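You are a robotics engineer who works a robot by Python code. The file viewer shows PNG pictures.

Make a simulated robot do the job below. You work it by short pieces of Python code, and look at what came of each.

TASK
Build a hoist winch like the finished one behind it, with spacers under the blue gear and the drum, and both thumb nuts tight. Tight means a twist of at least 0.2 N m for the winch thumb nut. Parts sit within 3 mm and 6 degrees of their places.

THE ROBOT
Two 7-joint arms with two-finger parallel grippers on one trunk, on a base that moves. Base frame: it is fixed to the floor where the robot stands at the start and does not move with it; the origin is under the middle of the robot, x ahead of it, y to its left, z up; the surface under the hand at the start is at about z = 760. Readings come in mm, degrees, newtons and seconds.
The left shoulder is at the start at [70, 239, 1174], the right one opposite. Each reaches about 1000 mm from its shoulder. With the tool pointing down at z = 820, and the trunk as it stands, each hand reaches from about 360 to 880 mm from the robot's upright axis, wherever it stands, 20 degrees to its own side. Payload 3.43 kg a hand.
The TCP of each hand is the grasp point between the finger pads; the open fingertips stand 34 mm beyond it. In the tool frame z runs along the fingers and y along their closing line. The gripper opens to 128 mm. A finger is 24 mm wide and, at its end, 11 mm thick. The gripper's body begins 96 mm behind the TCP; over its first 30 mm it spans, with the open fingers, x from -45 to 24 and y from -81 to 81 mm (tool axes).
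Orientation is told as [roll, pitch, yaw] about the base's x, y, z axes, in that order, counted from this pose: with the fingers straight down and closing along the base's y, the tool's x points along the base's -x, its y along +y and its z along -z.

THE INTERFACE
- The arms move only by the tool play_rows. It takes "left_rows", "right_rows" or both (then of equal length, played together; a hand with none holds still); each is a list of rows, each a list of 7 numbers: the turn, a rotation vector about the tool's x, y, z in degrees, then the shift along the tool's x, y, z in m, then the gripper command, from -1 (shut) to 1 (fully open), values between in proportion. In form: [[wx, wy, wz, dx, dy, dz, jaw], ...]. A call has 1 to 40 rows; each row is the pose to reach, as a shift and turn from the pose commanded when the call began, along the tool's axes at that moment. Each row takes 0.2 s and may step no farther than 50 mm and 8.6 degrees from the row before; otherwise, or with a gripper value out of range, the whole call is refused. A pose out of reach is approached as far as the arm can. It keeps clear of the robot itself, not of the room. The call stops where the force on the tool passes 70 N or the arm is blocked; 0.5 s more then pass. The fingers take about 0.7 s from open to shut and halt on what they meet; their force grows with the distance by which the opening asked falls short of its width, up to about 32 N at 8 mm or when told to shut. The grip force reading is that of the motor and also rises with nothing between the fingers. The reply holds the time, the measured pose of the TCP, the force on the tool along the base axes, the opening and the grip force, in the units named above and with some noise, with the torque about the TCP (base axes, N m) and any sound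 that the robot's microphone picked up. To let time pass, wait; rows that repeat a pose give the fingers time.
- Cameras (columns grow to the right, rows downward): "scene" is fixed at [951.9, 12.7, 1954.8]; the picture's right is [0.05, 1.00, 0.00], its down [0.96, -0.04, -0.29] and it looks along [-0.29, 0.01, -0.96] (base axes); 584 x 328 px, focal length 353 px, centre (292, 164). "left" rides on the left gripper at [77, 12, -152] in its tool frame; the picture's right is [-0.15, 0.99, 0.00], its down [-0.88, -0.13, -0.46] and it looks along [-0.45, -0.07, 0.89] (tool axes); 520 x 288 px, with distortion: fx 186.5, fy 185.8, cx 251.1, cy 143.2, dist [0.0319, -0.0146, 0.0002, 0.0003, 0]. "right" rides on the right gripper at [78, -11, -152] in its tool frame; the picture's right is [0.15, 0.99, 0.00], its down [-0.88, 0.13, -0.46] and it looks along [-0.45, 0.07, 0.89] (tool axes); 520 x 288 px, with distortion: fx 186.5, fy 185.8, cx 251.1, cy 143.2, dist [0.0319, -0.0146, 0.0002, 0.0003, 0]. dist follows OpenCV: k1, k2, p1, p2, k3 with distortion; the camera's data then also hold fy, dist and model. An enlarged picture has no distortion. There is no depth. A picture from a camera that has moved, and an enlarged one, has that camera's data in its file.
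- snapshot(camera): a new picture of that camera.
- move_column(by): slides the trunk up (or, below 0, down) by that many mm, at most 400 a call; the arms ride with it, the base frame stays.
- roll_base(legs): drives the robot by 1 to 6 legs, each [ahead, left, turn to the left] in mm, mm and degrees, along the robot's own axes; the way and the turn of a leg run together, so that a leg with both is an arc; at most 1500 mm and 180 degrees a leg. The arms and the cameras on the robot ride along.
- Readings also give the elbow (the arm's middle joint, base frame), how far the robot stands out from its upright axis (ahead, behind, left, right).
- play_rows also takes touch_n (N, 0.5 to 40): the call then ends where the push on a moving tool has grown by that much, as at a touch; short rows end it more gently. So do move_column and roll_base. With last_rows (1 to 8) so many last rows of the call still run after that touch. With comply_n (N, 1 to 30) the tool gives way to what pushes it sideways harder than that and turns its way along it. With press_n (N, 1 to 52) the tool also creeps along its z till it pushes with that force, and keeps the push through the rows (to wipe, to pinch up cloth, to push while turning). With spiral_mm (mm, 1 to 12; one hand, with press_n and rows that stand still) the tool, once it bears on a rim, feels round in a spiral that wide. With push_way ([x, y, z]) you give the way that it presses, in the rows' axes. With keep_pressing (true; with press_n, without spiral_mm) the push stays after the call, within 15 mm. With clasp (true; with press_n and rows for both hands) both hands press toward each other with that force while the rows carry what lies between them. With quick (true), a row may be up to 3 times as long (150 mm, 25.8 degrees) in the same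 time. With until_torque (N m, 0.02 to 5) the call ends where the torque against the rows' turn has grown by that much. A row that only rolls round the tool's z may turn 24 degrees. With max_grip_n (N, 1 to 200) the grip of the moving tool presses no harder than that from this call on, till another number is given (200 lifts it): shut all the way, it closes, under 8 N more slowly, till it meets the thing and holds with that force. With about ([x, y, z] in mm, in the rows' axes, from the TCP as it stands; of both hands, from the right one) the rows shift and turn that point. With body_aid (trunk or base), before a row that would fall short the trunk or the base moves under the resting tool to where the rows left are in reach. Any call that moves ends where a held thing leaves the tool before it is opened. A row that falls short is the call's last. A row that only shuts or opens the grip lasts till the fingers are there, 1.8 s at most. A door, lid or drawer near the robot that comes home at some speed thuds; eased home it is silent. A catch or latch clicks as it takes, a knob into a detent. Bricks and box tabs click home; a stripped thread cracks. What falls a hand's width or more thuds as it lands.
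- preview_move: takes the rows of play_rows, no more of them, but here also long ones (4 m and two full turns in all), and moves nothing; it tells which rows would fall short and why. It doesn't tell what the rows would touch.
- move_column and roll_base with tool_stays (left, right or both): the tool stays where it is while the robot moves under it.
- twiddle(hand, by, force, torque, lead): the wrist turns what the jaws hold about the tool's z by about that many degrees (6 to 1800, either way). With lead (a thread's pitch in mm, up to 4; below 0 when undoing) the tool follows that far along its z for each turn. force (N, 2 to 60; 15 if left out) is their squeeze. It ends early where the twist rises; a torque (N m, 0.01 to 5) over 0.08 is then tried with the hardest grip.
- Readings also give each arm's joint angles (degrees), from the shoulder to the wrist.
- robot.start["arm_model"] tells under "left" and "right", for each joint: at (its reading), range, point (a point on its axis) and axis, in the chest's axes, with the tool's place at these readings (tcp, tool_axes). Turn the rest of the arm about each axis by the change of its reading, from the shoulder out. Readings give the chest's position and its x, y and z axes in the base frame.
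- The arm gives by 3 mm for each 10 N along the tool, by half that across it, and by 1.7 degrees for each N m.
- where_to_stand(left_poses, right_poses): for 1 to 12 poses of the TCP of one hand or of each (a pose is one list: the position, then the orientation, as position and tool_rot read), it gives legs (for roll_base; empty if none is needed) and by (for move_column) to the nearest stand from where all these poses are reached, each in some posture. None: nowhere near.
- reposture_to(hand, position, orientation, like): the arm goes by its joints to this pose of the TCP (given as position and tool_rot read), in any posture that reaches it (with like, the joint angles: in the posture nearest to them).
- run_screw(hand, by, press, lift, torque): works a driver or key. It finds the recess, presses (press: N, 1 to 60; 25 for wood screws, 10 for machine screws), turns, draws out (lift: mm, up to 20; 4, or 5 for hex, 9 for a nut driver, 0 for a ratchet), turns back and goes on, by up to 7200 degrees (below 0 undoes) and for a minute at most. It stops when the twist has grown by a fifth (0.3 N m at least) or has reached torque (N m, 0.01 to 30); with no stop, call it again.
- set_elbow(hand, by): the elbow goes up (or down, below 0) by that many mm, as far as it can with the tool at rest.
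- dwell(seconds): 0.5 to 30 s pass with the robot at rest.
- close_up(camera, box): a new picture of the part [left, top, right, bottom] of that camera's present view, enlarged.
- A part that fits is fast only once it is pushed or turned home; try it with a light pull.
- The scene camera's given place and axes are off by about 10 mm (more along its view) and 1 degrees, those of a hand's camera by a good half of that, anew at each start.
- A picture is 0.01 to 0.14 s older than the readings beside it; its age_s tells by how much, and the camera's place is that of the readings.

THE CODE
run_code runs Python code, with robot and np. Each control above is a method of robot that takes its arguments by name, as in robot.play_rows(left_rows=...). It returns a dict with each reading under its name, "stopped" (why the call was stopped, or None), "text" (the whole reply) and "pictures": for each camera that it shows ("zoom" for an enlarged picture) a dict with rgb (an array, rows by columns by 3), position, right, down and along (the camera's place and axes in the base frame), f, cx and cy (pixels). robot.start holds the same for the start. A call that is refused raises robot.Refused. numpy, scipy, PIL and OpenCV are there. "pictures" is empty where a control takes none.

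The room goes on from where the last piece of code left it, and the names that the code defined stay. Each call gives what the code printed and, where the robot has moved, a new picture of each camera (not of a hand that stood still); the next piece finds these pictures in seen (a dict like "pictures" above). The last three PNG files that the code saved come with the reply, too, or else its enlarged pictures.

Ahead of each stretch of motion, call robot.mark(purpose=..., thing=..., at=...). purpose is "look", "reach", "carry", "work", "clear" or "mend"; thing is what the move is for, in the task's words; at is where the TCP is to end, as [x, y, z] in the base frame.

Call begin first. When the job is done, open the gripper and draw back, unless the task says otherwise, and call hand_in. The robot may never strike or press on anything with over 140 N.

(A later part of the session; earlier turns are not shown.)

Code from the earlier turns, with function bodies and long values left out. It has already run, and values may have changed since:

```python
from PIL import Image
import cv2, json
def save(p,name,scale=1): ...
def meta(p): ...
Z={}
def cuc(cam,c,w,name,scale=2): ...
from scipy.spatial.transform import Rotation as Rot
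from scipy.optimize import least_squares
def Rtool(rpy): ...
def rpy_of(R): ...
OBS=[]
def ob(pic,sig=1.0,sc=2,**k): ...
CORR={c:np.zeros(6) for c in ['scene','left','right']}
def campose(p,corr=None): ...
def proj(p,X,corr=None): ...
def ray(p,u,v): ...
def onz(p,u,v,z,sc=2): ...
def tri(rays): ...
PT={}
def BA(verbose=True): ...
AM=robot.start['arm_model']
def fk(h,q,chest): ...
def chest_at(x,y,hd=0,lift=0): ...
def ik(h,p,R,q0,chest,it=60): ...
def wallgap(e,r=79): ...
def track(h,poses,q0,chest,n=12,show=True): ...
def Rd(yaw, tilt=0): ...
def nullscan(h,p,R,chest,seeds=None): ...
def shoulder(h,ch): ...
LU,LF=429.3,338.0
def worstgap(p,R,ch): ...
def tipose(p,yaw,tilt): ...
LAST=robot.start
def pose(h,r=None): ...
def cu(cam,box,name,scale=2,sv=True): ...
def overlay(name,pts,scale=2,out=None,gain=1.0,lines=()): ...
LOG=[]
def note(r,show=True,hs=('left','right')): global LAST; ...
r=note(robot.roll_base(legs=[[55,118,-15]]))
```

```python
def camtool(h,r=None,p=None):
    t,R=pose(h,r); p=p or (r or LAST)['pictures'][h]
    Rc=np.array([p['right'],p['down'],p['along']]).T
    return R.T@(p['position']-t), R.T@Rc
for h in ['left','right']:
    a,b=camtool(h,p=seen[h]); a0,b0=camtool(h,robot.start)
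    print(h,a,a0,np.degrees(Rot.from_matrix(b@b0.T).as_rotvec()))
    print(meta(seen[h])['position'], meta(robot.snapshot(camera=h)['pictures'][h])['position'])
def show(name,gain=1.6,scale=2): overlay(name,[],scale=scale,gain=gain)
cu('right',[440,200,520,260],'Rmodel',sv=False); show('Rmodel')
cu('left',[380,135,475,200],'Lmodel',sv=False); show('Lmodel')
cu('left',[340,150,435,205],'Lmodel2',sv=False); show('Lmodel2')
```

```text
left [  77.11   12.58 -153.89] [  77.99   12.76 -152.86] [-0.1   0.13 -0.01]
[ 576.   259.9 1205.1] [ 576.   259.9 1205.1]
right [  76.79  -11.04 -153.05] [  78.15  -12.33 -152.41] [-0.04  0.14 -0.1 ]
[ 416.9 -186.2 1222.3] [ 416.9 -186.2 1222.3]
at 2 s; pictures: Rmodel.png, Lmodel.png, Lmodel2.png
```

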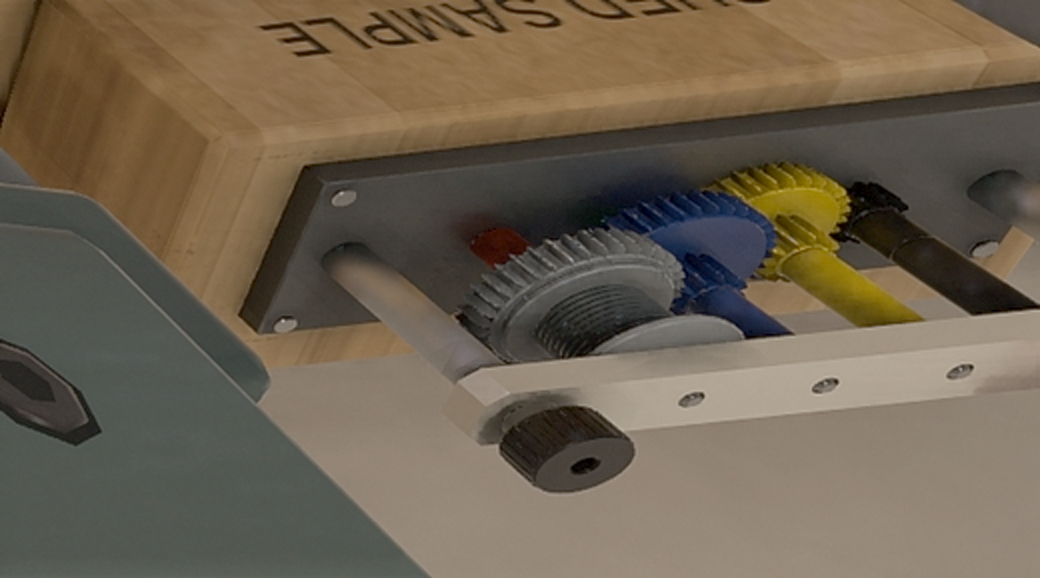

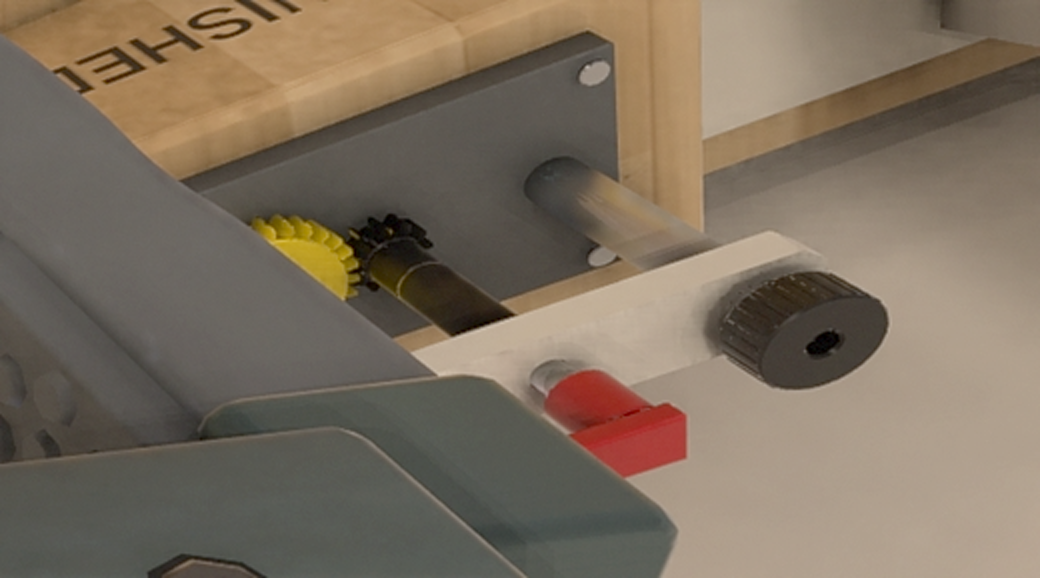

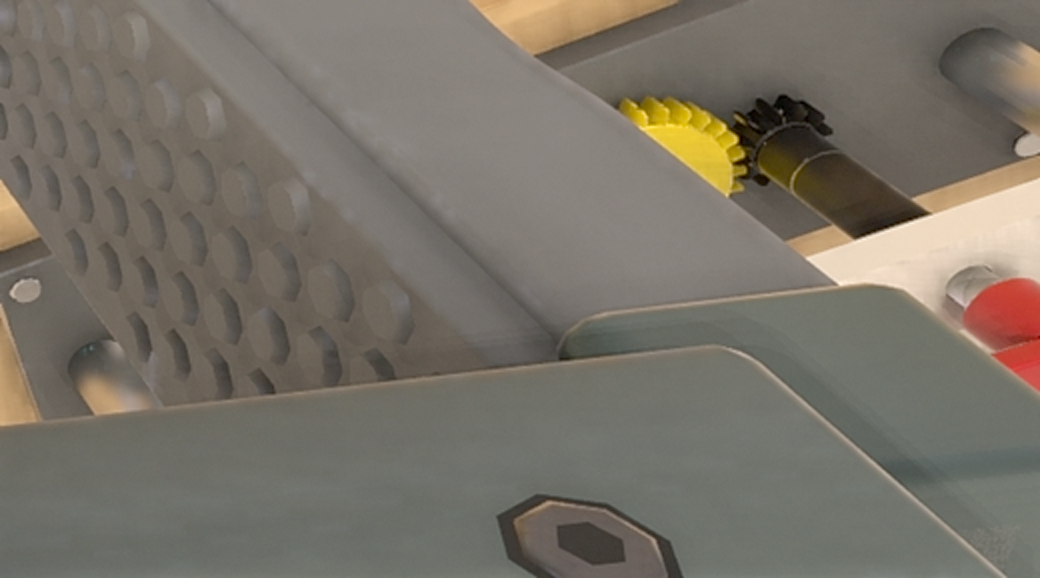

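```python
cu('right',[208,75,318,140],'R1plate')
cu('left',[100,0,240,80],'L1bar')
cu('left',[145,80,295,160],'L1mid')
```

```text
at 2 s; pictures: R1plate.png, L1bar.png, L1mid.png
```

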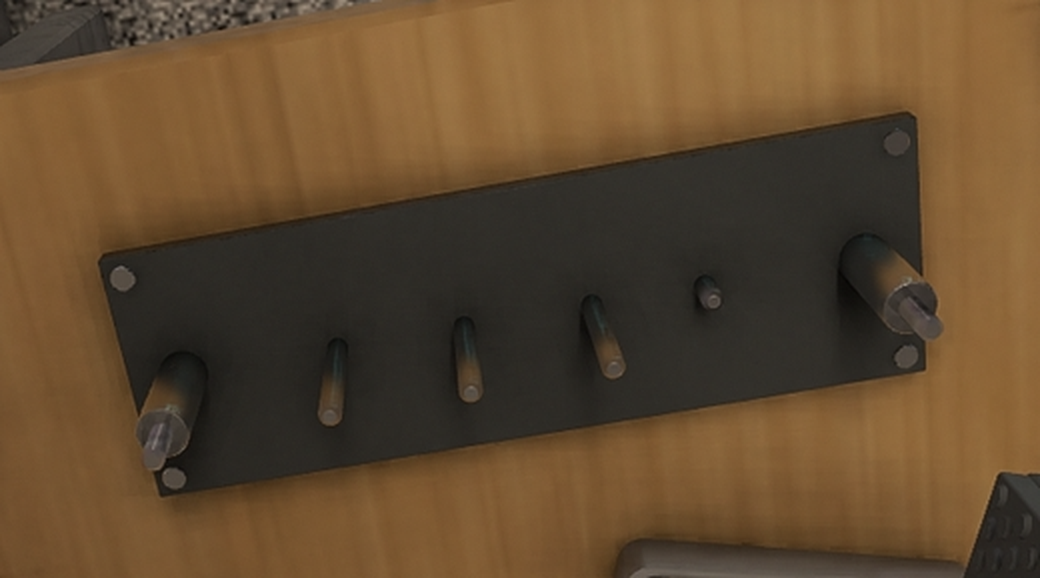

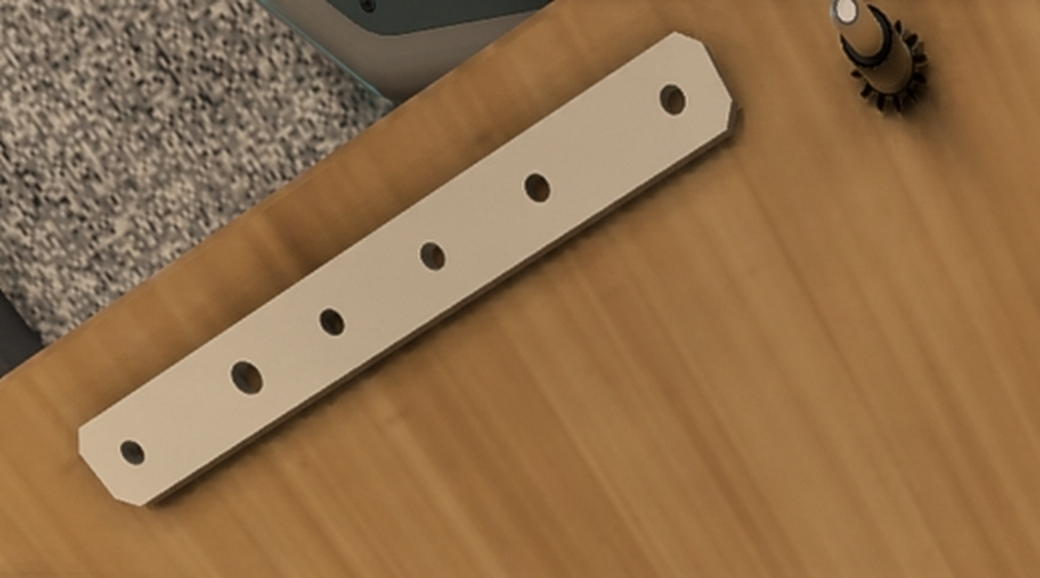

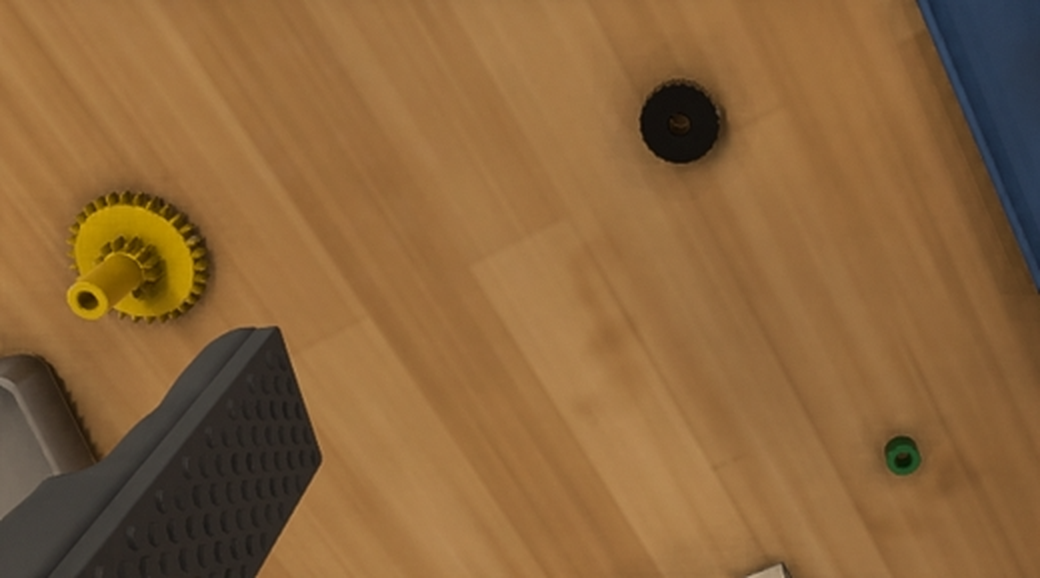

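```python
cu('right',[320,40,490,150],'R1bar')
cu('left',[280,0,410,110],'L1drum')
cu('left',[25,70,135,150],'L1plate')
```

```text
at 2 s; pictures: R1bar.png, L1drum.png, L1plate.png
```

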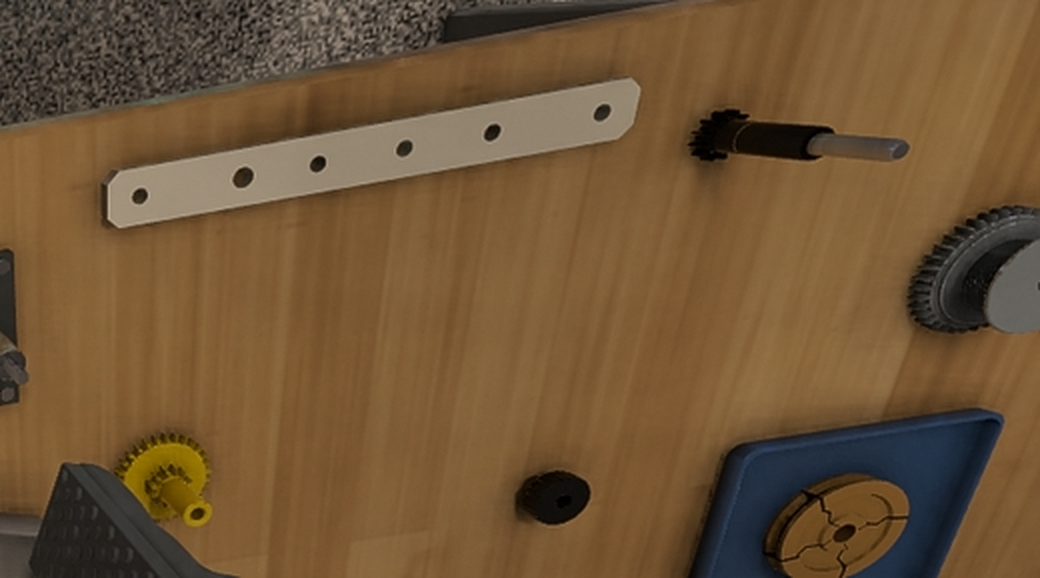

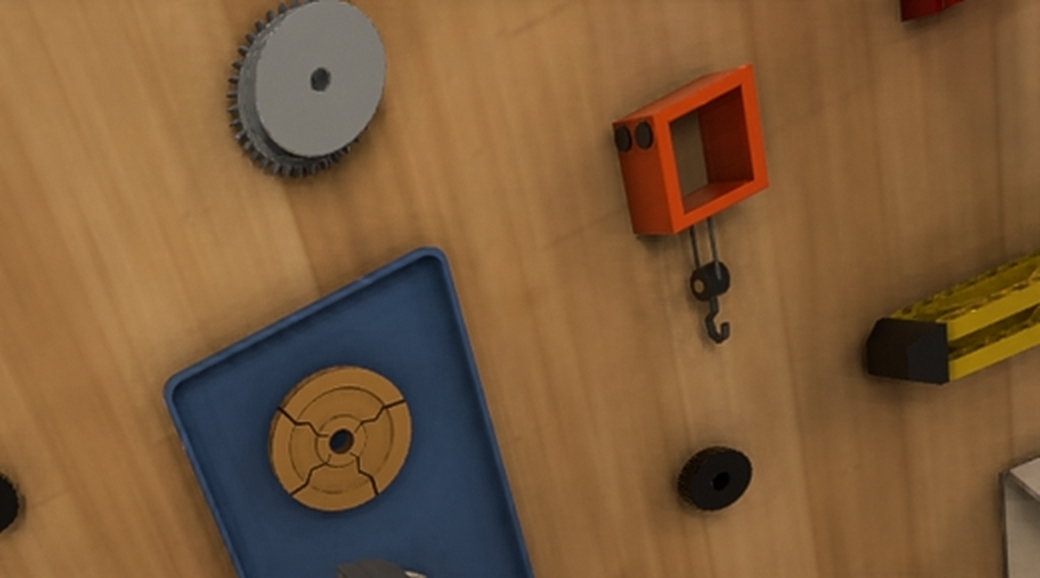

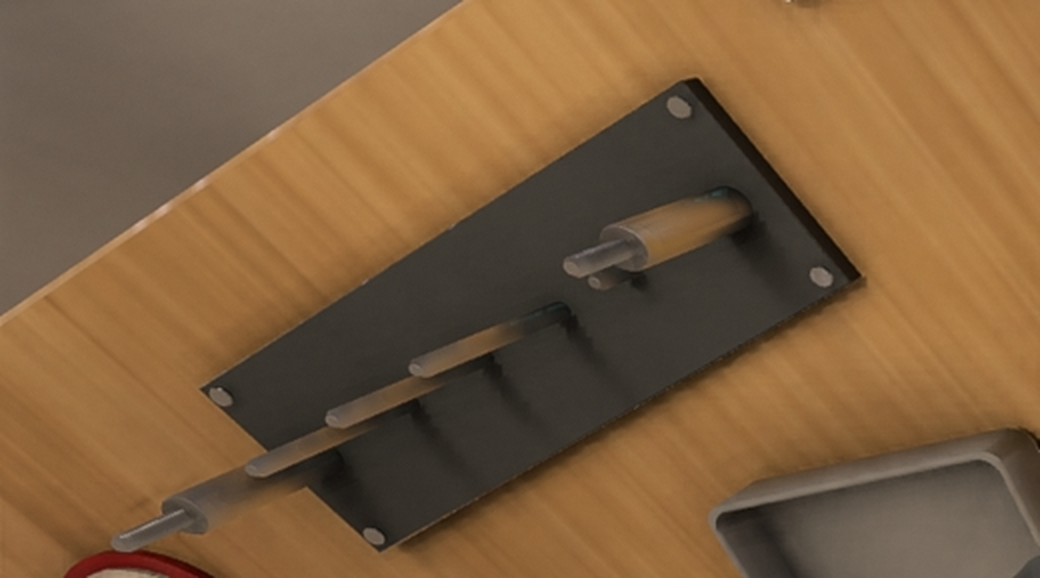

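```python
ob('R1plate',s1=(122,278),s2=(897,142),s3=(906,356),s4=(174,478),A1=(330,415),A2=(471,393),A3=(614,368),A4=(712,300),P1=(153,461),P2=(933,329))
ob('L1bar',b1=(132,452),b2=(247,377),b3=(332,321),b4=(432,255),b5=(537,187),b6=(672,99),pin=(846,9))
ob('L1mid',yel=(87,300),nut1=(680,123),green=(902,458))
ob('R1bar',b1=(140,196),b2=(244,177),b3=(318,163),b4=(404,148),b5=(492,131),b6=(602,112),pin=(899,149),yel=(198,513),nut1=(564,501),brown=(846,532))
ob('L1drum',drum=(320,78),brown=(341,441),nut2=(721,481)); ob('Snut',nut2=(1122,410))
ob('L1plate',s1=(220,396),s2=(679,107),s3=(821,276),s4=(373,535),A1=(251,470),A2=(332,420),A3=(415,369),A4=(594,283),P2=(570,267),P1=(117,545))
MOUNTS={'left':[],'right':[]}
def addmount(h,r,p): MOUNTS[h].append(camtool(h,r,p))
for h in ['left','right']:
    addmount(h,robot.start,robot.start['pictures'][h]); addmount(h,LAST,Z['L1bar' if h=='left' else 'R1bar'])
NOM={'left':np.array([77,12,-152.]),'right':np.array([78,-11,-152.])}
def mount(h):
    M=MOUNTS[h]; return np.mean([m[0] for m in M],0),Rot.from_matrix([m[1] for m in M]).mean().as_matrix()
def toolpic(p):
    q=dict(p); a,b=mount(p['cam']); q['position']=a; q['right'],q['down'],q['along']=b.T; q['view']=None; return q
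TIPS=[('left_tips0',1,-1,132,161),('left_tips0',-1,-1,165,262),('left_tips0',1,1,777,71),('left_tips0',-1,1,778,178),
      ('right_tips0',1,-1,167,84),('right_tips0',-1,-1,167,194),('right_tips0',1,1,820,177),('right_tips0',-1,1,787,277)]
VC={}
def vkey(p): return None if p['cam']=='scene' or p.get('view',1) is None else (p['cam'],)+tuple(np.round(p['position'],1))
_cache={}
def campose(p,corr=None,vc=None):
    c=(corr or CORR)[p['cam']]
    v=(VC if vc is None else vc).get(vkey(p))
    if v is not None: c=c+v
    Rc=np.array([p['right'],p['down'],p['along']]).T
    U,_,Vt=np.linalg.svd(Rc); Rc=U@Vt
    return np.array(p['position'])+Rc@c[:3], Rc@cv2.Rodrigues(np.radians(c[3:]))[0]
def proj(p,X,corr=None,vc=None):
    o,Rc=campose(p,corr,vc); q=(np.asarray(X,float)-o)@Rc
    x,y=q[...,0]/q[...,2],q[...,1]/q[...,2]
    if p.get('dist') is not None:
        k1,k2,p1,p2,k3=p['dist']; r2=x*x+y*y; g=1+k1*r2+k2*r2*r2
        x,y=x*g+2*p1*x*y+p2*(r2+2*x*x),y*g+p1*(r2+2*y*y)+2*p2*x*y
    return np.stack([p['f']*x+p['cx'],p.get('fy',p['f'])*y+p['cy']],-1)
FG=np.array([0,1.5,34.,12.])
def BA(verbose=True,sv=(0.3,0.06),pr=None):
    global FG
    names=sorted({o[1] for o in OBS if sum(q[1]==o[1] for q in OBS)>1}); idx={n:i for i,n in enumerate(names)}
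    X0=[PT[n] if n in PT else tri([ray(Z[o[0]],o[2],o[3]) for o in OBS if o[1]==n]) for n in names]
    cams=['scene','left','right']; pics={}
    for pic,n,u,v,s in OBS:
        if n in idx: pics.setdefault(pic,[]).append((idx[n],u,v,s))
    pics={k:np.array(v) for k,v in pics.items()}
    views=sorted({vkey(Z[k]) for k in pics if vkey(Z[k])}); nv=len(views)
    tp={k:toolpic(Z[k]) for k in {t[0] for t in TIPS}}
    def unpack(x): return {c:x[6*i:6*i+6] for i,c in enumerate(cams)},x[18:22],dict(zip(views,x[22:22+6*nv].reshape(-1,6))),x[22+6*nv:].reshape(-1,3)
    def res(x):
        c,fg,vc,P=unpack(x); r=[]
        for k,a in pics.items(): r.append(((proj(Z[k],P[a[:,0].astype(int)],c,vc)-a[:,1:3])/a[:,3:4]/0.4).ravel())
        for k,sx,sy,u,v in TIPS: r.append((proj(tp[k],[fg[0]+sx*fg[3],sy*(Z[k]['w']/2+fg[1]),fg[2]],c,vc)-[u/2,v/2])/1.0)
        r.append((fg-[0,0,34,12])/[0.3,3,0.7,0.7])
        r.append(c['scene']/[7,7,12,.7,.7,.7])
        for h in ['left','right']: r.append(c[h]/[4,4,6,.4,.4,.4])
        for v in views: r.append(vc[v]/np.repeat(sv,3))
        for g in [['s1','s2','s3','s4'],['b1','b6'],['A1','A2','A3'],['P1','P2']]:
            zz=np.array([P[idx[n]][2] for n in g]); r.append((zz-zz.mean())/0.15)
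        return np.concatenate(r)
    s=least_squares(res,np.r_[np.concatenate([CORR[c] for c in cams]),FG,np.concatenate([VC.get(v,np.zeros(6)) for v in views]),np.ravel(X0)],loss='soft_l1',f_scale=2.0)
    c,FG,vc,P=unpack(s.x); CORR.update(c); PT.update(zip(names,P)); VC.update(vc)
    cov=np.linalg.inv(s.jac.T@s.jac); sd=np.sqrt(np.diag(cov))
    if verbose:
        print('rms',np.sqrt(np.mean(s.fun**2)),'max',np.abs(s.fun).max(),'FG',FG)
        for i,k in enumerate(cams): print(k,c[k],sd[6*i:6*i+6])
        for v in views[-12:]: print(v[0],np.array(v[1:]),vc[v])
        for n in (pr or names): print(n,P[idx[n]],sd[22+6*nv+3*idx[n]:][:3])
    return s
s=BA()
```

```text
rms 0.561289917266297 max 3.114381104696804 FG [-0.04  1.07 33.92 11.6 ]
scene [-2.41  2.63  0.71  0.08 -0.47  0.83] [2.22 2.96 2.98 0.14 0.1  0.07]
left [ 0.49  0.52  2.53 -0.35  0.5   0.09] [0.37 0.67 2.73 0.13 0.08 0.07]
right [-4.46 -0.1   4.17  0.5   0.21 -0.04] [0.4  0.72 2.72 0.15 0.09 0.07]
left [ 448.9  277.4 1204.7] [ 0.01 -0.01  0.09 -0.02  0.03 -0.06]
left [ 576.   259.9 1205.1] [-0.    0.   -0.09  0.01 -0.02  0.05]
right [ 411.  -196.1 1221.5] [ 0.2   0.2  -0.07 -0.06  0.07  0.03]
right [ 416.9 -186.2 1222.3] [-0.25 -0.14  0.09  0.06 -0.06 -0.02]
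A1 [ 557.9  -227.33  822.97] [1.13 0.49 2.32]
A2 [ 555.84 -191.41  823.06] [1.12 0.44 2.32]
A3 [ 553.66 -155.49  823.03] [1.11 0.41 2.32]
A4 [ 551.68 -124.38  782.82] [1.16 0.41 2.31]
P1 [ 560.78 -271.5   834.32] [1.13 0.54 2.33]
P1s [ 560.74 -271.51  816.14] [1.15 0.55 2.35]
P2 [548.99 -80.21 834.17] [1.1  0.35 2.33]
P2s [548.98 -80.16 814.17] [1.13 0.39 2.34]
b1 [494.71 -12.37 767.14] [1.2  0.37 2.31]
b2 [491.92  31.65 767.22] [1.2  0.37 2.31]
b3 [489.92  63.04 767.05] [1.21 0.37 2.32]
b4 [487.65  98.84 767.07] [1.21 0.38 2.32]
b5 [485.42 134.77 767.09] [1.22 0.4  2.33]
b6 [482.71 179.26 767.11] [1.23 0.43 2.32]
blue [ 792.88 -342.76  795.9 ] [1.16 0.74 2.34]
brown [699.06 353.8  772.52] [1.2  0.66 2.39]
drum [571.91 376.11 786.46] [1.24 0.64 2.43]
green [814.08 230.86 766.74] [1.15 0.62 2.41]
nut1 [663.92 206.07 773.14] [1.15 0.5  2.36]
nut2 [779.92 499.6  773.53] [1.27 0.94 2.49]
pin [498.41 235.37 834.94] [1.16 0.44 2.37]
s1 [ 531.19 -283.87  768.18] [1.22 0.59 2.31]
s2 [518.29 -71.99 768.18] [1.19 0.38 2.3 ]
s3 [578.33 -68.38 768.26] [1.16 0.39 2.3 ]
s4 [ 591.17 -280.18  768.17] [1.2 0.6 2.3]
white [788.79 359.52 771.91] [1.2  0.72 2.44]
yel [633.49  10.45 804.75] [1.09 0.41 2.33]
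at 2 s; pictures: none, as the robot has not moved
```

```python
def jaw(w): return float(np.clip(w/64.-1,-1,1))
JAW={'left':1.0,'right':1.0}
def plan(h,wps,smooth=2.5,start=None,wrate=7.0,hold=0):
    """wps: list of (pos,R or None,width or None,mm per row). gives list of (p,R,jaw)"""
    p,R=start or pose(h); j=JAW[h]; K=[(0.,p,Rot.from_matrix(R),j)]; T=0
    for P,Rw,w,v in wps:
        P=np.array(P,float); Rw=R if Rw is None else Rw; jw=j if w is None else jaw(w)
        ang=np.degrees(Rot.from_matrix(Rw@R.T).magnitude())
        T+=max(np.linalg.norm(P-p)/v,ang/wrate,0.3); K.append((T,P,Rot.from_matrix(Rw),jw)); p,R,j=P,Rw,jw
    from scipy.spatial.transform import Slerp
    ts=np.array([k[0] for k in K]); n=int(np.ceil(T+smooth-0.3)); sc=(n-smooth)/T if n-smooth>T else 1
    ts=ts*sc; sl=Slerp(ts,Rot.concatenate([k[2] for k in K])); PP=np.array([k[1] for k in K]); JJ=np.array([k[3] for k in K])
    out=[]; o=np.linspace(0,1,15)*smooth
    for i in range(1,n+1):
        tt=np.clip((i if i<n else 1e6)-o,0,ts[-1])
        out.append((np.array([np.interp(tt,ts,PP[:,a]).mean() for a in range(3)]),sl(tt).mean().as_matrix(),float(np.interp(tt,ts,JJ).mean())))
    return out+[out[-1]]*hold
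def torows(h,path,start=None):
    p0,R0_=start or pose(h)
    return [[*np.degrees(Rot.from_matrix(R0_.T@R).as_rotvec()).tolist(),*(R0_.T@(p-p0)/1000).tolist(),float(np.clip(j,-1,1))] for p,R,j in path]
def play(h,path,show=True,start=None,**kw):
    rows=torows(h,path,start); assert len(rows)<=40,len(rows)
    r=robot.play_rows(**{h+'_rows':rows},**kw); JAW[h]=rows[-1][6]
    note(r,show,hs=(h,))
    if h in r['pictures']: r['pictures'][h]['cam']=h; addmount(h,r,r['pictures'][h])
    return r
def chest_now(): return np.array(LAST['chest position']),np.array(LAST['chest axes']).T
def boxpts(x,y,z,n=4): return np.array([[a,b,c] for a in np.linspace(*x,n) for b in np.linspace(*y,n+3) for c in np.linspace(*z,n)])
def handpts(h,w):
    cy=12 if h=='left' else -11
    P=[boxpts((-45,24),(-81,81),(-126,-96)),boxpts((-35,35),(-75,75),(-170,-126)),boxpts((-52,52),(-52,52),(-290,-180)),boxpts((52,104),(cy-24,cy+24),(-180,-135))]
    return np.vstack(P)
def sheetdist(P):
    a=np.array([852,-249,761.]);u=np.array([-13,420,0.]);v=np.array([153,4,255.])
    s=np.clip((P-a)@u/(u@u),0,1);t=np.clip((P-a)@v/(v@v),0,1)
    return np.linalg.norm(P-(a+s[:,None]*u+t[:,None]*v),axis=1)
def check(h,path):
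    q=np.array(LAST[h+'_joint angles']);ch=chest_now();m=dict(wall=1e9,sheet=1e9,lowz=1e9,elb=1e9,err=0)
    for p,R,j in path:
        P=handpts(h,0)@R.T+p
        m['wall']=min(m['wall'],(P[:,1]-(-498+0.06*(P[:,0]-545))).min());m['sheet']=min(m['sheet'],sheetdist(P).min());m['lowz']=min(m['lowz'],P[:,2].min())
        q,e=ik(h,p,R,q,ch);el=fk(h,q,ch)[2][3];m['elb']=min(m['elb'],wallgap(el));m['err']=max(m['err'],e)
    print(len(path),'rows',{k:round(float(v),2) for k,v in m.items()},np.round(q),np.round(el))
    print(robot.preview_move(**{h+'_rows':torows(h,path)})['text'])
ZT=759.6
OR=onz('crank',802,142,ZT+17); print(OR)
Ro=Rd(-8,45)
def tcp_for(corner,R,xc=11.6): return np.array(corner,float)-R@[xc,0,34]
G=tcp_for([OR[0],OR[1],ZT+2.5],Ro); print(G)
pre=G-Ro[:,2]*40+[0,0,25]
path=plan('right',[(pre+[-90,15,70],Rd(-10,35),60,45),(pre,Ro,45,25)])
check('right',path)
```

```text
[ 950.94 -312.99  776.6 ]
[ 935.26 -310.78  794.34]
16 rows {'wall': 97.05, 'sheet': 68.76, 'lowz': 869.55, 'elb': 67.76, 'err': 0.0} [  98.   12. -146.   58.   74.  -16.   72.] [ 464. -317. 1205.]
every row is in reach
at 2 s; pictures: scene
```

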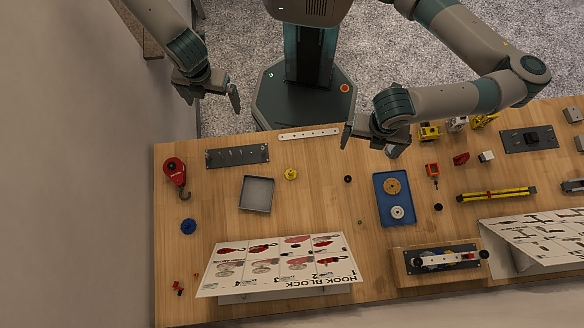

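```python
pin=PT['pin']
path=plan('left',[([pin[0]+10,pin[1],925],Rd(-50),55,40),([pin[0],pin[1],885],Rd(-55),45,20)])
check('left',path)
robot.mark(purpose='reach',thing='pinion shaft',at=[float(pin[0]),float(pin[1]),812])
r=play('left',path)
```

```text
10 rows {'wall': 628.61, 'sheet': 328.57, 'lowz': 981.0, 'elb': 968.24, 'err': 0.0} [ 81.  54. -91. 143.  80. -89.  49.] [ 547.  570. 1130.]
every row is in reach
t 5.7 stopped: None
  left [497.1, 236.8, 886.1] [-0.3, 0.0, -54.8] F [0.3, 0.2, 0.0] T [-0.03, 0.02, 0.04] w 45.1 0.1
     q [81.9, 54.7, -91.3, 144.1, 80.8, -88.9, 49.6] elbow [546.6, 571.1, 1137.1] 
  > left joints allow a turn about the tool's z of: [220.0, -120.0]
at 6 s; pictures: scene, left
```

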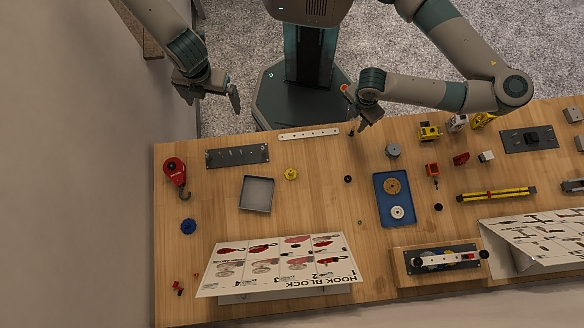

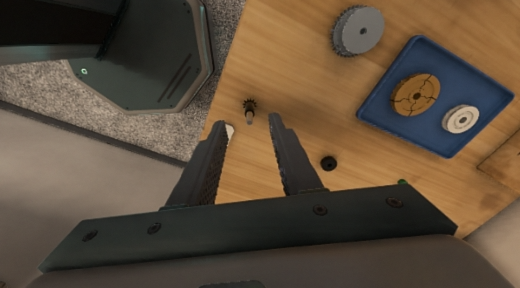

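```python
print(LAST['chest position'],LAST['trunk travel left (down, up)'],MOUNTS['left'][-1][0])
cu('left',[200,85,300,141],'L2pin',sv=False); show('L2pin',1.3)
cu('left',[320,0,500,140],'L2drum')
cu('left',[310,120,430,195],'L2nut')
```

```text
[72.9, 109.3, 1174.0] [-654.0, 286.0] [  77.11   12.58 -153.89]
at 6 s; pictures: L2pin.png, L2drum.png, L2nut.png
```

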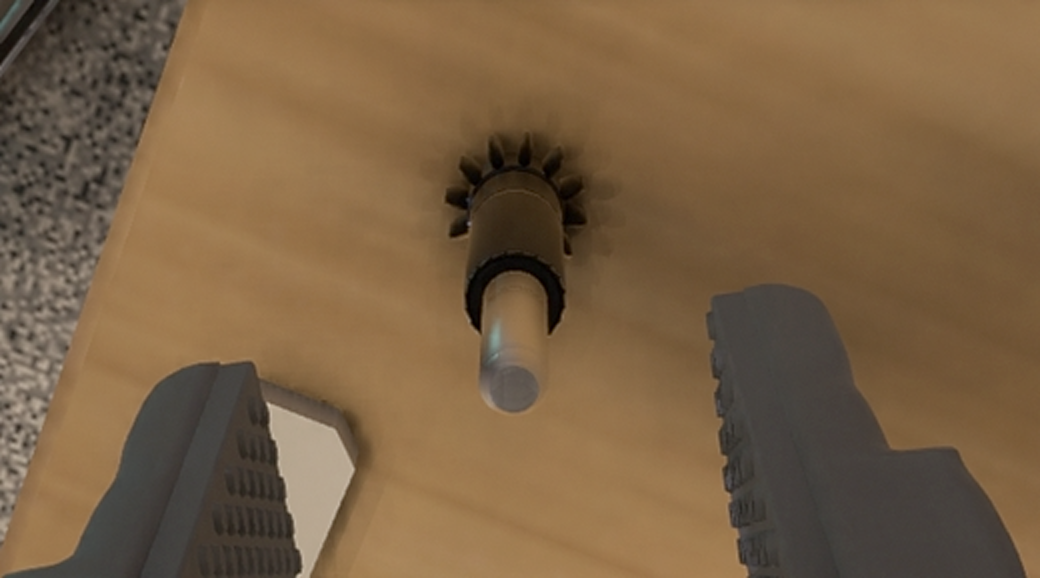

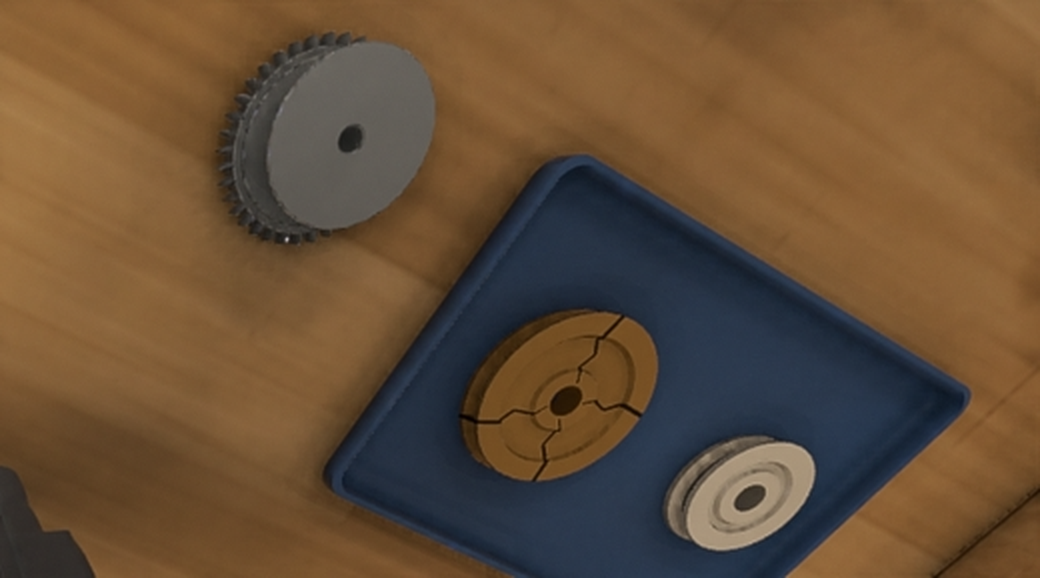

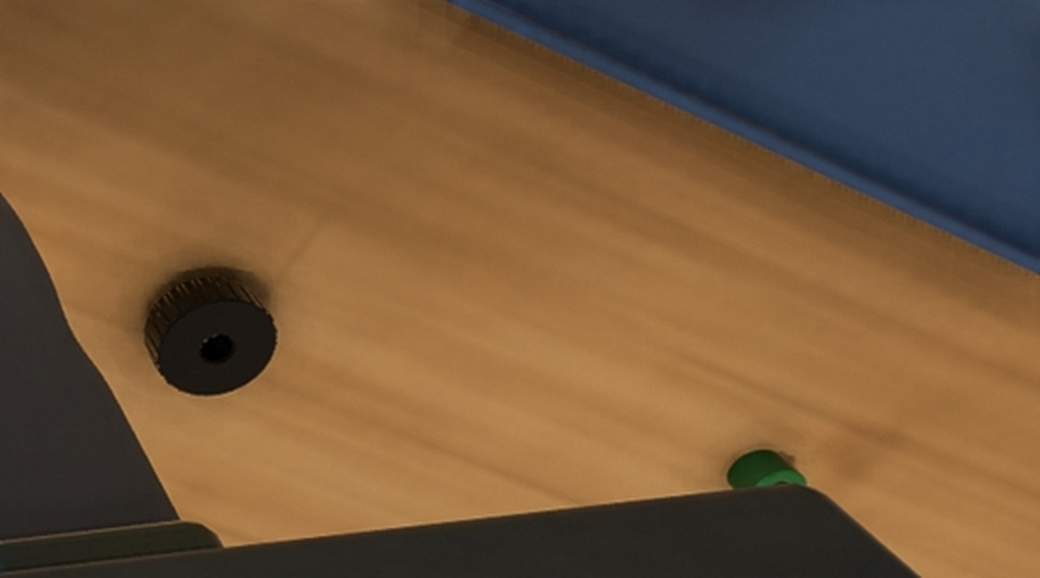

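```python
addmount('left',LAST,Z['L2pin']); print([m[0] for m in MOUNTS['left']]); print(LAST['pictures'].keys())
print('pred',proj(Z['L2pin'],PT['pin'])*2,proj(Z['L2drum'],PT['drum'])*2,proj(Z['L2drum'],PT['white'])*2,proj(Z['L2nut'],PT['nut1'])*2)
ob('L2pin',1.5,pin=(513,389)); ob('L2drum',drum=(350,138),brown=(566,401),white=(750,498)); ob('L2nut',nut1=(217,348))
TIPS+= [('L2pin',1,-1,252,362),('L2pin',1,1,712,297)]
s=BA(pr=['pin','A1','A4','yel','b1','green','s1'])
```

```text
[array([  77.99,   12.76, -152.86]), array([  77.11,   12.58, -153.89]), array([  77.94,   11.72, -151.66])]
dict_keys([])
pred [518.87 398.79] [352.53 141.96] [751.74 499.25] [220.31 353.23]
rms 0.5590457490710069 max 3.087578265839568 FG [ 0.03  1.01 33.93 11.66]
scene [-2.62  3.48 -0.38  0.12 -0.45  0.84] [2.17 2.46 1.47 0.12 0.1  0.07]
left [ 1.01  0.94  2.25 -0.32  0.5   0.09] [0.28 0.56 1.1  0.1  0.07 0.06]
right [-4.51 -0.01  4.04  0.54  0.23 -0.02] [0.38 0.64 1.03 0.12 0.08 0.07]
left [ 448.9  277.4 1204.7] [ 0.01 -0.16  0.04 -0.    0.04 -0.04]
left [ 462.4  307.7 1037.7] [ 0.19  0.14  0.01 -0.02  0.02 -0.02]
left [ 576.   259.9 1205.1] [ 0.01 -0.11 -0.03  0.03 -0.02  0.06]
right [ 411.  -196.1 1221.5] [ 0.2   0.22 -0.12 -0.06  0.07  0.04]
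right [ 416.9 -186.2 1222.3] [-0.28 -0.13  0.07  0.06 -0.07 -0.02]
pin [498.29 235.92 834.69] [0.42 0.31 1.08]
A1 [ 557.77 -227.35  822.66] [0.63 0.46 1.05]
A4 [ 551.53 -124.28  782.48] [0.6  0.4  1.06]
yel [633.49  10.68 804.4 ] [0.52 0.39 1.13]
b1 [494.5  -12.13 766.84] [0.55 0.36 1.07]
green [814.31 231.35 766.27] [0.62 0.51 1.32]
s1 [ 530.98 -283.93  767.81] [0.73 0.55 1.07]
at 6 s; pictures: none, as the robot has not moved
```

```python
p=robot.snapshot(camera='right')['pictures']['right']
print({k:np.array(v).tolist() for k,v in meta(p).items()}); print({k:np.array(v).tolist() for k,v in meta(Z['R1bar']).items()})
print(LAST['right_position'],LAST['right_tool_rot'],LOG[0]['right_position'],LOG[0]['right_tool_rot'])
addmount('right',LAST,p); print([m[0] for m in MOUNTS['right']])
```

```text
{'position': [417.4, -186.1, 1222.2], 'right': [0.1151, 0.9933, 0.0011], 'down': [0.8852, -0.1031, 0.4539], 'along': [0.4509, -0.0513, -0.8911], 'f': 186.5, 'cx': 251.1, 'cy': 143.2, 'fy': 185.8, 'dist': [0.0319, -0.0146, 0.0002, 0.0003, 0.0], 'model': 'radial', 'age_s': 0.039}
Traceback (most recent call last):
  File "code26", line 3, in <module>
    print({k:np.array(v).tolist() for k,v in meta(p).items()}); print({k:np.array(v).tolist() for k,v in meta(Z['R1bar']).items()})
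                                                                         ~~~~~~~~^^^
ValueError: setting an array element with a sequence. The requested array has an inhomogeneous shape after 2 dimensions. The detected shape was (2, 3) + inhomogeneous part.
at 6 s; pictures: none, as the robot has not moved
```

```python
q=Z['R1bar']; print([q[k].tolist() for k in ['position','right','down','along']])
print(LAST['right_position'],LAST['right_tool_rot'],LOG[0]['right_position'],LOG[0]['right_tool_rot'])
addmount('right',LAST,p); print([m[0] for m in MOUNTS['right']])
print(LAST['right_joint angles'],LOG[0]['right_joint angles'],LAST['chest axes'],LOG[0]['chest axes'],LAST['robot x, y, heading'])
```

```text
[[416.9, -186.2, 1222.3], [0.1151, 0.9933, 0.001], [0.885, -0.103, 0.4542], [0.4513, -0.0514, -0.8909]]
[494.0, -195.5, 1068.9] [-0.1, 0.1, -15.0] [493.6, -195.6, 1069.1] [-0.1, 0.1, -15.0]
[array([  78.15,  -12.33, -152.41]), array([  76.79,  -11.04, -153.05]), array([  76.69,  -11.01, -153.15])]
[146.4, 26.4, -143.6, 121.4, 129.5, -54.4, 57.5] [146.4, 26.4, -143.5, 121.5, 129.5, -54.4, 57.6] [[0.966, -0.2585, -0.0034], [0.2585, 0.966, -0.0005], [0.0034, -0.0004, 1.0]] [[0.966, -0.2586, -0.0034], [0.2586, 0.966, -0.0002], [0.0034, -0.0007, 1.0]] [68.1, 110.8, -15.1]
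at 6 s; pictures: none, as the robot has not moved
```

```python
MT={h:mount(h) for h in ['left','right']}
MT['left']=(np.array([77.6,12.1,-152.5]),MT['left'][1]); MT['right']=(np.array([77.6,-11.5,-152.6]),MT['right'][1])
def mount(h): return MT[h]
def rpose(h,r=None):
    r=r or LAST
    return np.array(r[h+'_position'],float),Rtool(r[h+'_tool_rot'])
def pose_of(p):
    a,b=MT[p['cam']]; Rc=np.array([p['right'],p['down'],p['along']]).T
    U,_,Vt=np.linalg.svd(Rc); R=U@Vt@b.T
    return np.array(p['position'])-R@a,R
def snap(h):
    p=robot.snapshot(camera=h)['pictures'][h]; p['cam']=h; return p
def pose(h,r=None):
    return rpose(h,r) if r is not None else pose_of(snap(h))
def play(h,path,show=True,start=None,**kw):
    rows=torows(h,path,start); assert len(rows)<=40,len(rows)
    r=robot.play_rows(**{h+'_rows':rows},**kw); JAW[h]=rows[-1][6]
    note(r,show,hs=(h,))
    p=snap(h); addmount(h,r,p); t,R=pose_of(p)
    if show: print('  by camera',t,rpy_of(R),'aim',path[-1][0],rpy_of(path[-1][1]))
    return r
s=BA(verbose=False); print(FG,CORR)
ZT=759.3
OR=onz('crank',802,142,ZT+17); print(OR)
G=tcp_for([OR[0],OR[1],ZT+2.5],Ro); pre=G-Ro[:,2]*30+[0,0,22]
path=plan('right',[(pre+[-80,12,70],Rd(-10,35),60,45),(pre,Ro,42,25)])
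check('right',path)
robot.mark(purpose='reach',thing='orange spacer',at=G.tolist())
r=play('right',path)
```

```text
[ 0.04  0.99 33.93 11.66] {'scene': array([-2.56,  3.36, -1.28,  0.1 , -0.45,  0.82]), 'left': array([ 1.18,  0.89,  2.08, -0.34,  0.52,  0.07]), 'right': array([-4.81,  0.15,  4.  ,  0.52,  0.24, -0.04])}
[ 951.94 -313.18  776.3 ]
16 rows {'wall': 95.39, 'sheet': 56.6, 'lowz': 859.18, 'elb': 68.42, 'err': 0.0} [  96.   11. -147.   54.   80.  -15.   66.] [ 469. -309. 1190.]
every row is in reach
t 10.2 stopped: None
  right [912.0, -310.0, 838.3] [0.0, -44.8, -7.9] F [-0.2, 0.3, -0.6] T [0.0, 0.0, 0.0] w 43.0 0.1
     q [90.0, 19.3, -121.7, 57.9, 65.3, -28.5, 59.3] elbow [442.3, -359.2, 1149.8] gap 66
  > right joints allow a turn about the tool's z of: [200.0, -240.0]
  by camera [ 914.38 -310.5   838.67] [ -0.21 -44.91  -7.89] aim [ 915.25 -308.02  837.26] [ -0. -45.  -8.]
at 10 s; pictures: scene, right
```

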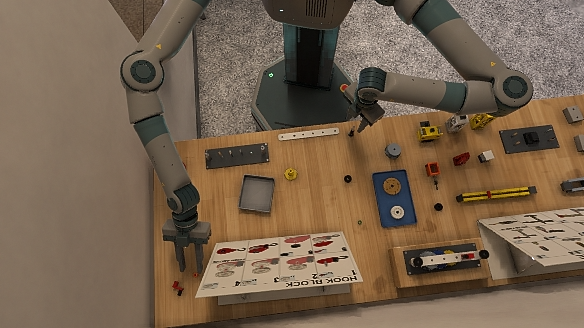

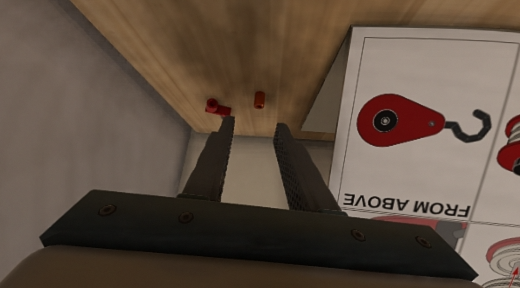

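```python
print([m[0] for m in MOUNTS['right']])
cu('right',[195,85,295,141],'R2or',sv=False); show('R2or',1.8)
cu('right',[200,90,245,125],'R2cr',sv=False); show('R2cr',2.0)
cu('right',[235,85,285,113],'R2or2',sv=False); show('R2or2',2.0)
print(proj(Z['R2or2'],[OR,OR-[0,0,17]])*2)
```

```text
[array([  78.15,  -12.33, -152.41]), array([  76.79,  -11.04, -153.05]), array([  76.69,  -11.01, -153.15]), array([  75.9 ,  -11.14, -151.05])]
[[488.28 421.74]
 [514.12 171.01]]
at 10 s; pictures: R2or.png, R2cr.png, R2or2.png
```

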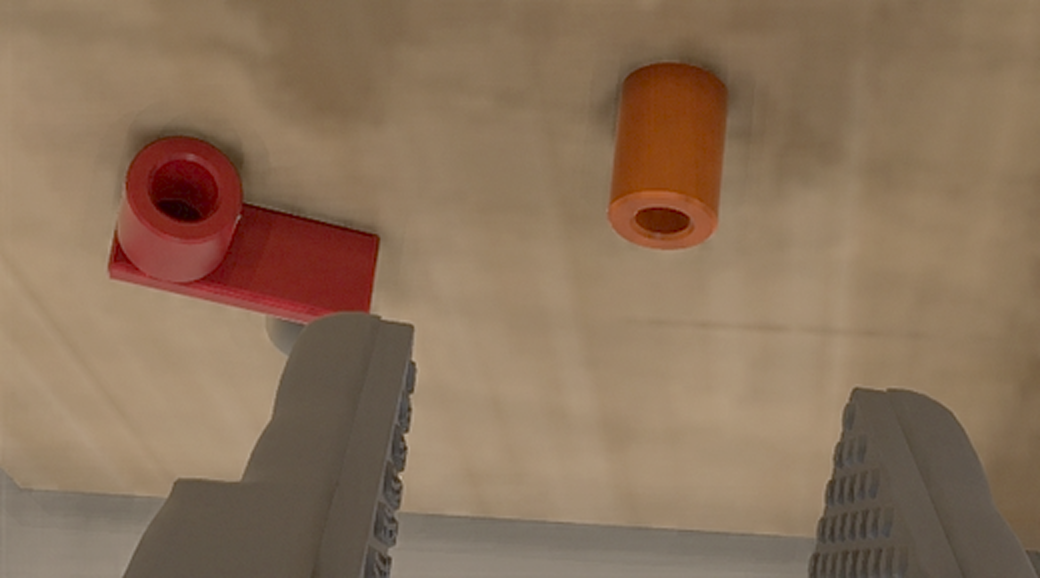

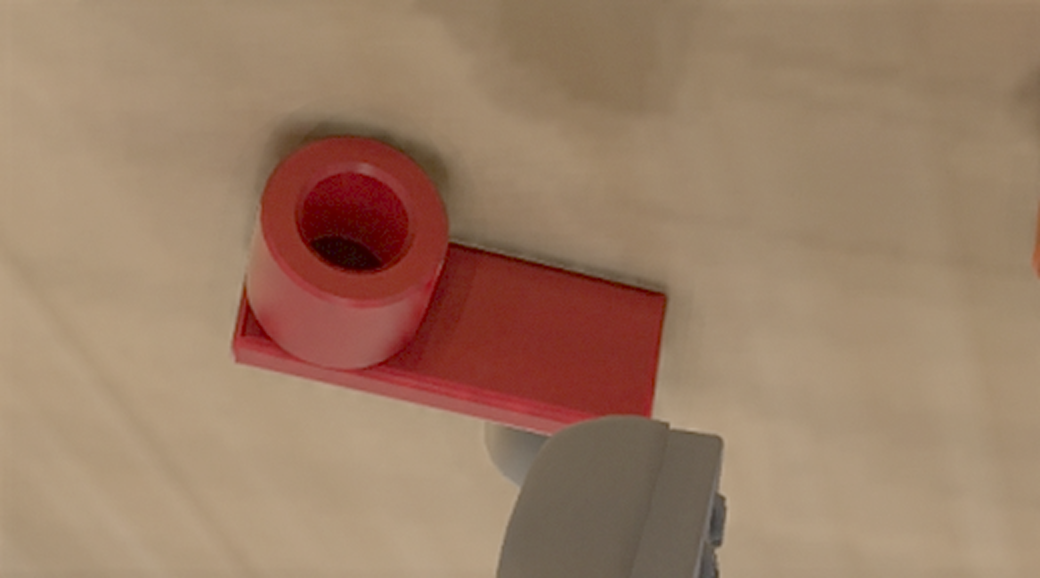

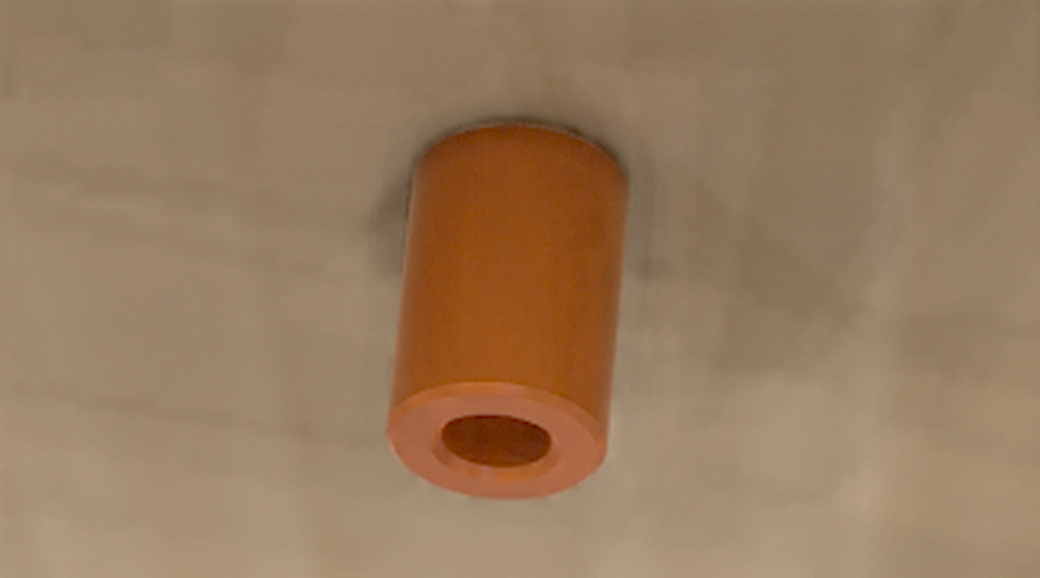

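```python
ob('R2or2',3,orange=(497,445)); ob('crank',2,orange=(802,142),hubend=(366,297)); ob('R2cr',3,hubend=(354,217))
TIPS+=[('R2or',1,-1,413,324),('R2or',1,1,853,389)]
s=BA(pr=['orange','hubend','A1','pin','s1'])
def circ(c,r,n=(0,0,1),k=48):
    n=np.array(n,float); n/=np.linalg.norm(n); a=np.cross(n,[1,0,0] if abs(n[0])<.9 else [0,1,0]); a/=np.linalg.norm(a); b=np.cross(n,a)
    t=np.linspace(0,2*np.pi,k+1)[:,None]; return np.array(c)+r*(a*np.cos(t)+b*np.sin(t))
o=PT['orange']
overlay('R2or2',[o],gain=2,lines=[circ(o-[0,0,.4],6.5),circ(o-[0,0,17.6],6.5),circ(o-[0,0,.6],3.3)])
```

```text
rms 0.551348842838002 max 3.08646401097306 FG [ 0.04  0.89 33.89 11.71]
scene [-2.09  3.76 -0.92  0.11 -0.47  0.8 ] [2.14 2.37 1.1  0.12 0.1  0.05]
left [ 1.17  0.86  2.29 -0.33  0.52  0.05] [0.26 0.55 0.93 0.1  0.07 0.06]
right [-4.65  0.4   4.18  0.53  0.23 -0.07] [0.31 0.61 0.84 0.12 0.08 0.06]
left [ 448.9  277.4 1204.7] [-0.03 -0.13  0.06 -0.    0.04 -0.05]
left [ 462.4  307.7 1037.7] [ 0.16  0.11  0.01 -0.01  0.02 -0.02]
left [ 576.   259.9 1205.1] [ 0.05 -0.08 -0.06  0.03 -0.02  0.06]
right [ 411.  -196.1 1221.5] [ 0.17  0.2  -0.12 -0.06  0.07  0.03]
right [ 416.9 -186.2 1222.3] [-0.23 -0.14  0.09  0.06 -0.06 -0.02]
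right [ 751.7 -299.   892. ] [-0.02  0.   -0.02  0.   -0.   -0.  ]
orange [ 952.08 -312.44  777.94] [0.82 0.38 0.71]
hubend [ 968.94 -374.45  768.32] [0.89 0.51 0.74]
A1 [ 558.34 -227.44  822.5 ] [0.57 0.36 0.95]
pin [498.45 236.01 834.5 ] [0.41 0.29 0.99]
s1 [ 531.59 -284.09  767.61] [0.66 0.44 0.98]
at 10 s; pictures: R2or2.png
```

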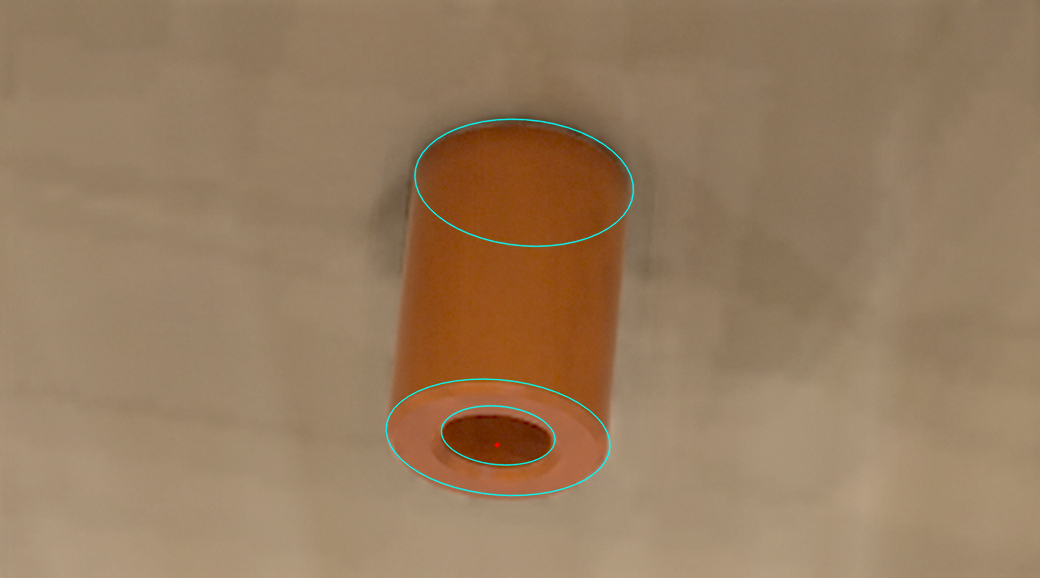

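```python
ZT=760.0; ZP=767.8
o=PT['orange']; G=tcp_for([o[0],o[1],ZT+2.8],Ro)
path=plan('right',[(G-Ro[:,2]*10+[0,0,4],Ro,32,16),(G,Ro,30,8)])
r=play('right',path)
cu('right',[215,95,295,140],'R3or',sv=False)
overlay('R3or',[o],gain=2,lines=[circ(o-[0,0,.4],6.5),circ(o-[0,0,17.6],6.5)])
t,R=pose('right'); print(R.T@(o-t),R.T@(o-[0,0,18]-t))
```

```text
t 12.2 stopped: None
  right [936.2, -307.0, 795.7] [0.2, -45.1, -8.0] F [0.8, 0.4, -0.6] T [-0.03, 0.0, 0.02] w 29.8 0.0
     q [83.5, 14.0, -119.5, 44.3, 72.9, -24.9, 48.1] elbow [459.6, -319.4, 1103.9] gap 105
  > right joints allow a turn about the tool's z of: [140.0, -220.0]
  by camera [ 937.28 -308.04  795.54] [  0.08 -45.06  -7.92] aim [ 936.39 -310.23  795.04] [ -0. -45.  -8.]
[ 1.67 -2.35 23.23] [14.41 -2.37 35.95]
at 12 s; pictures: scene, right, R3or.png
```

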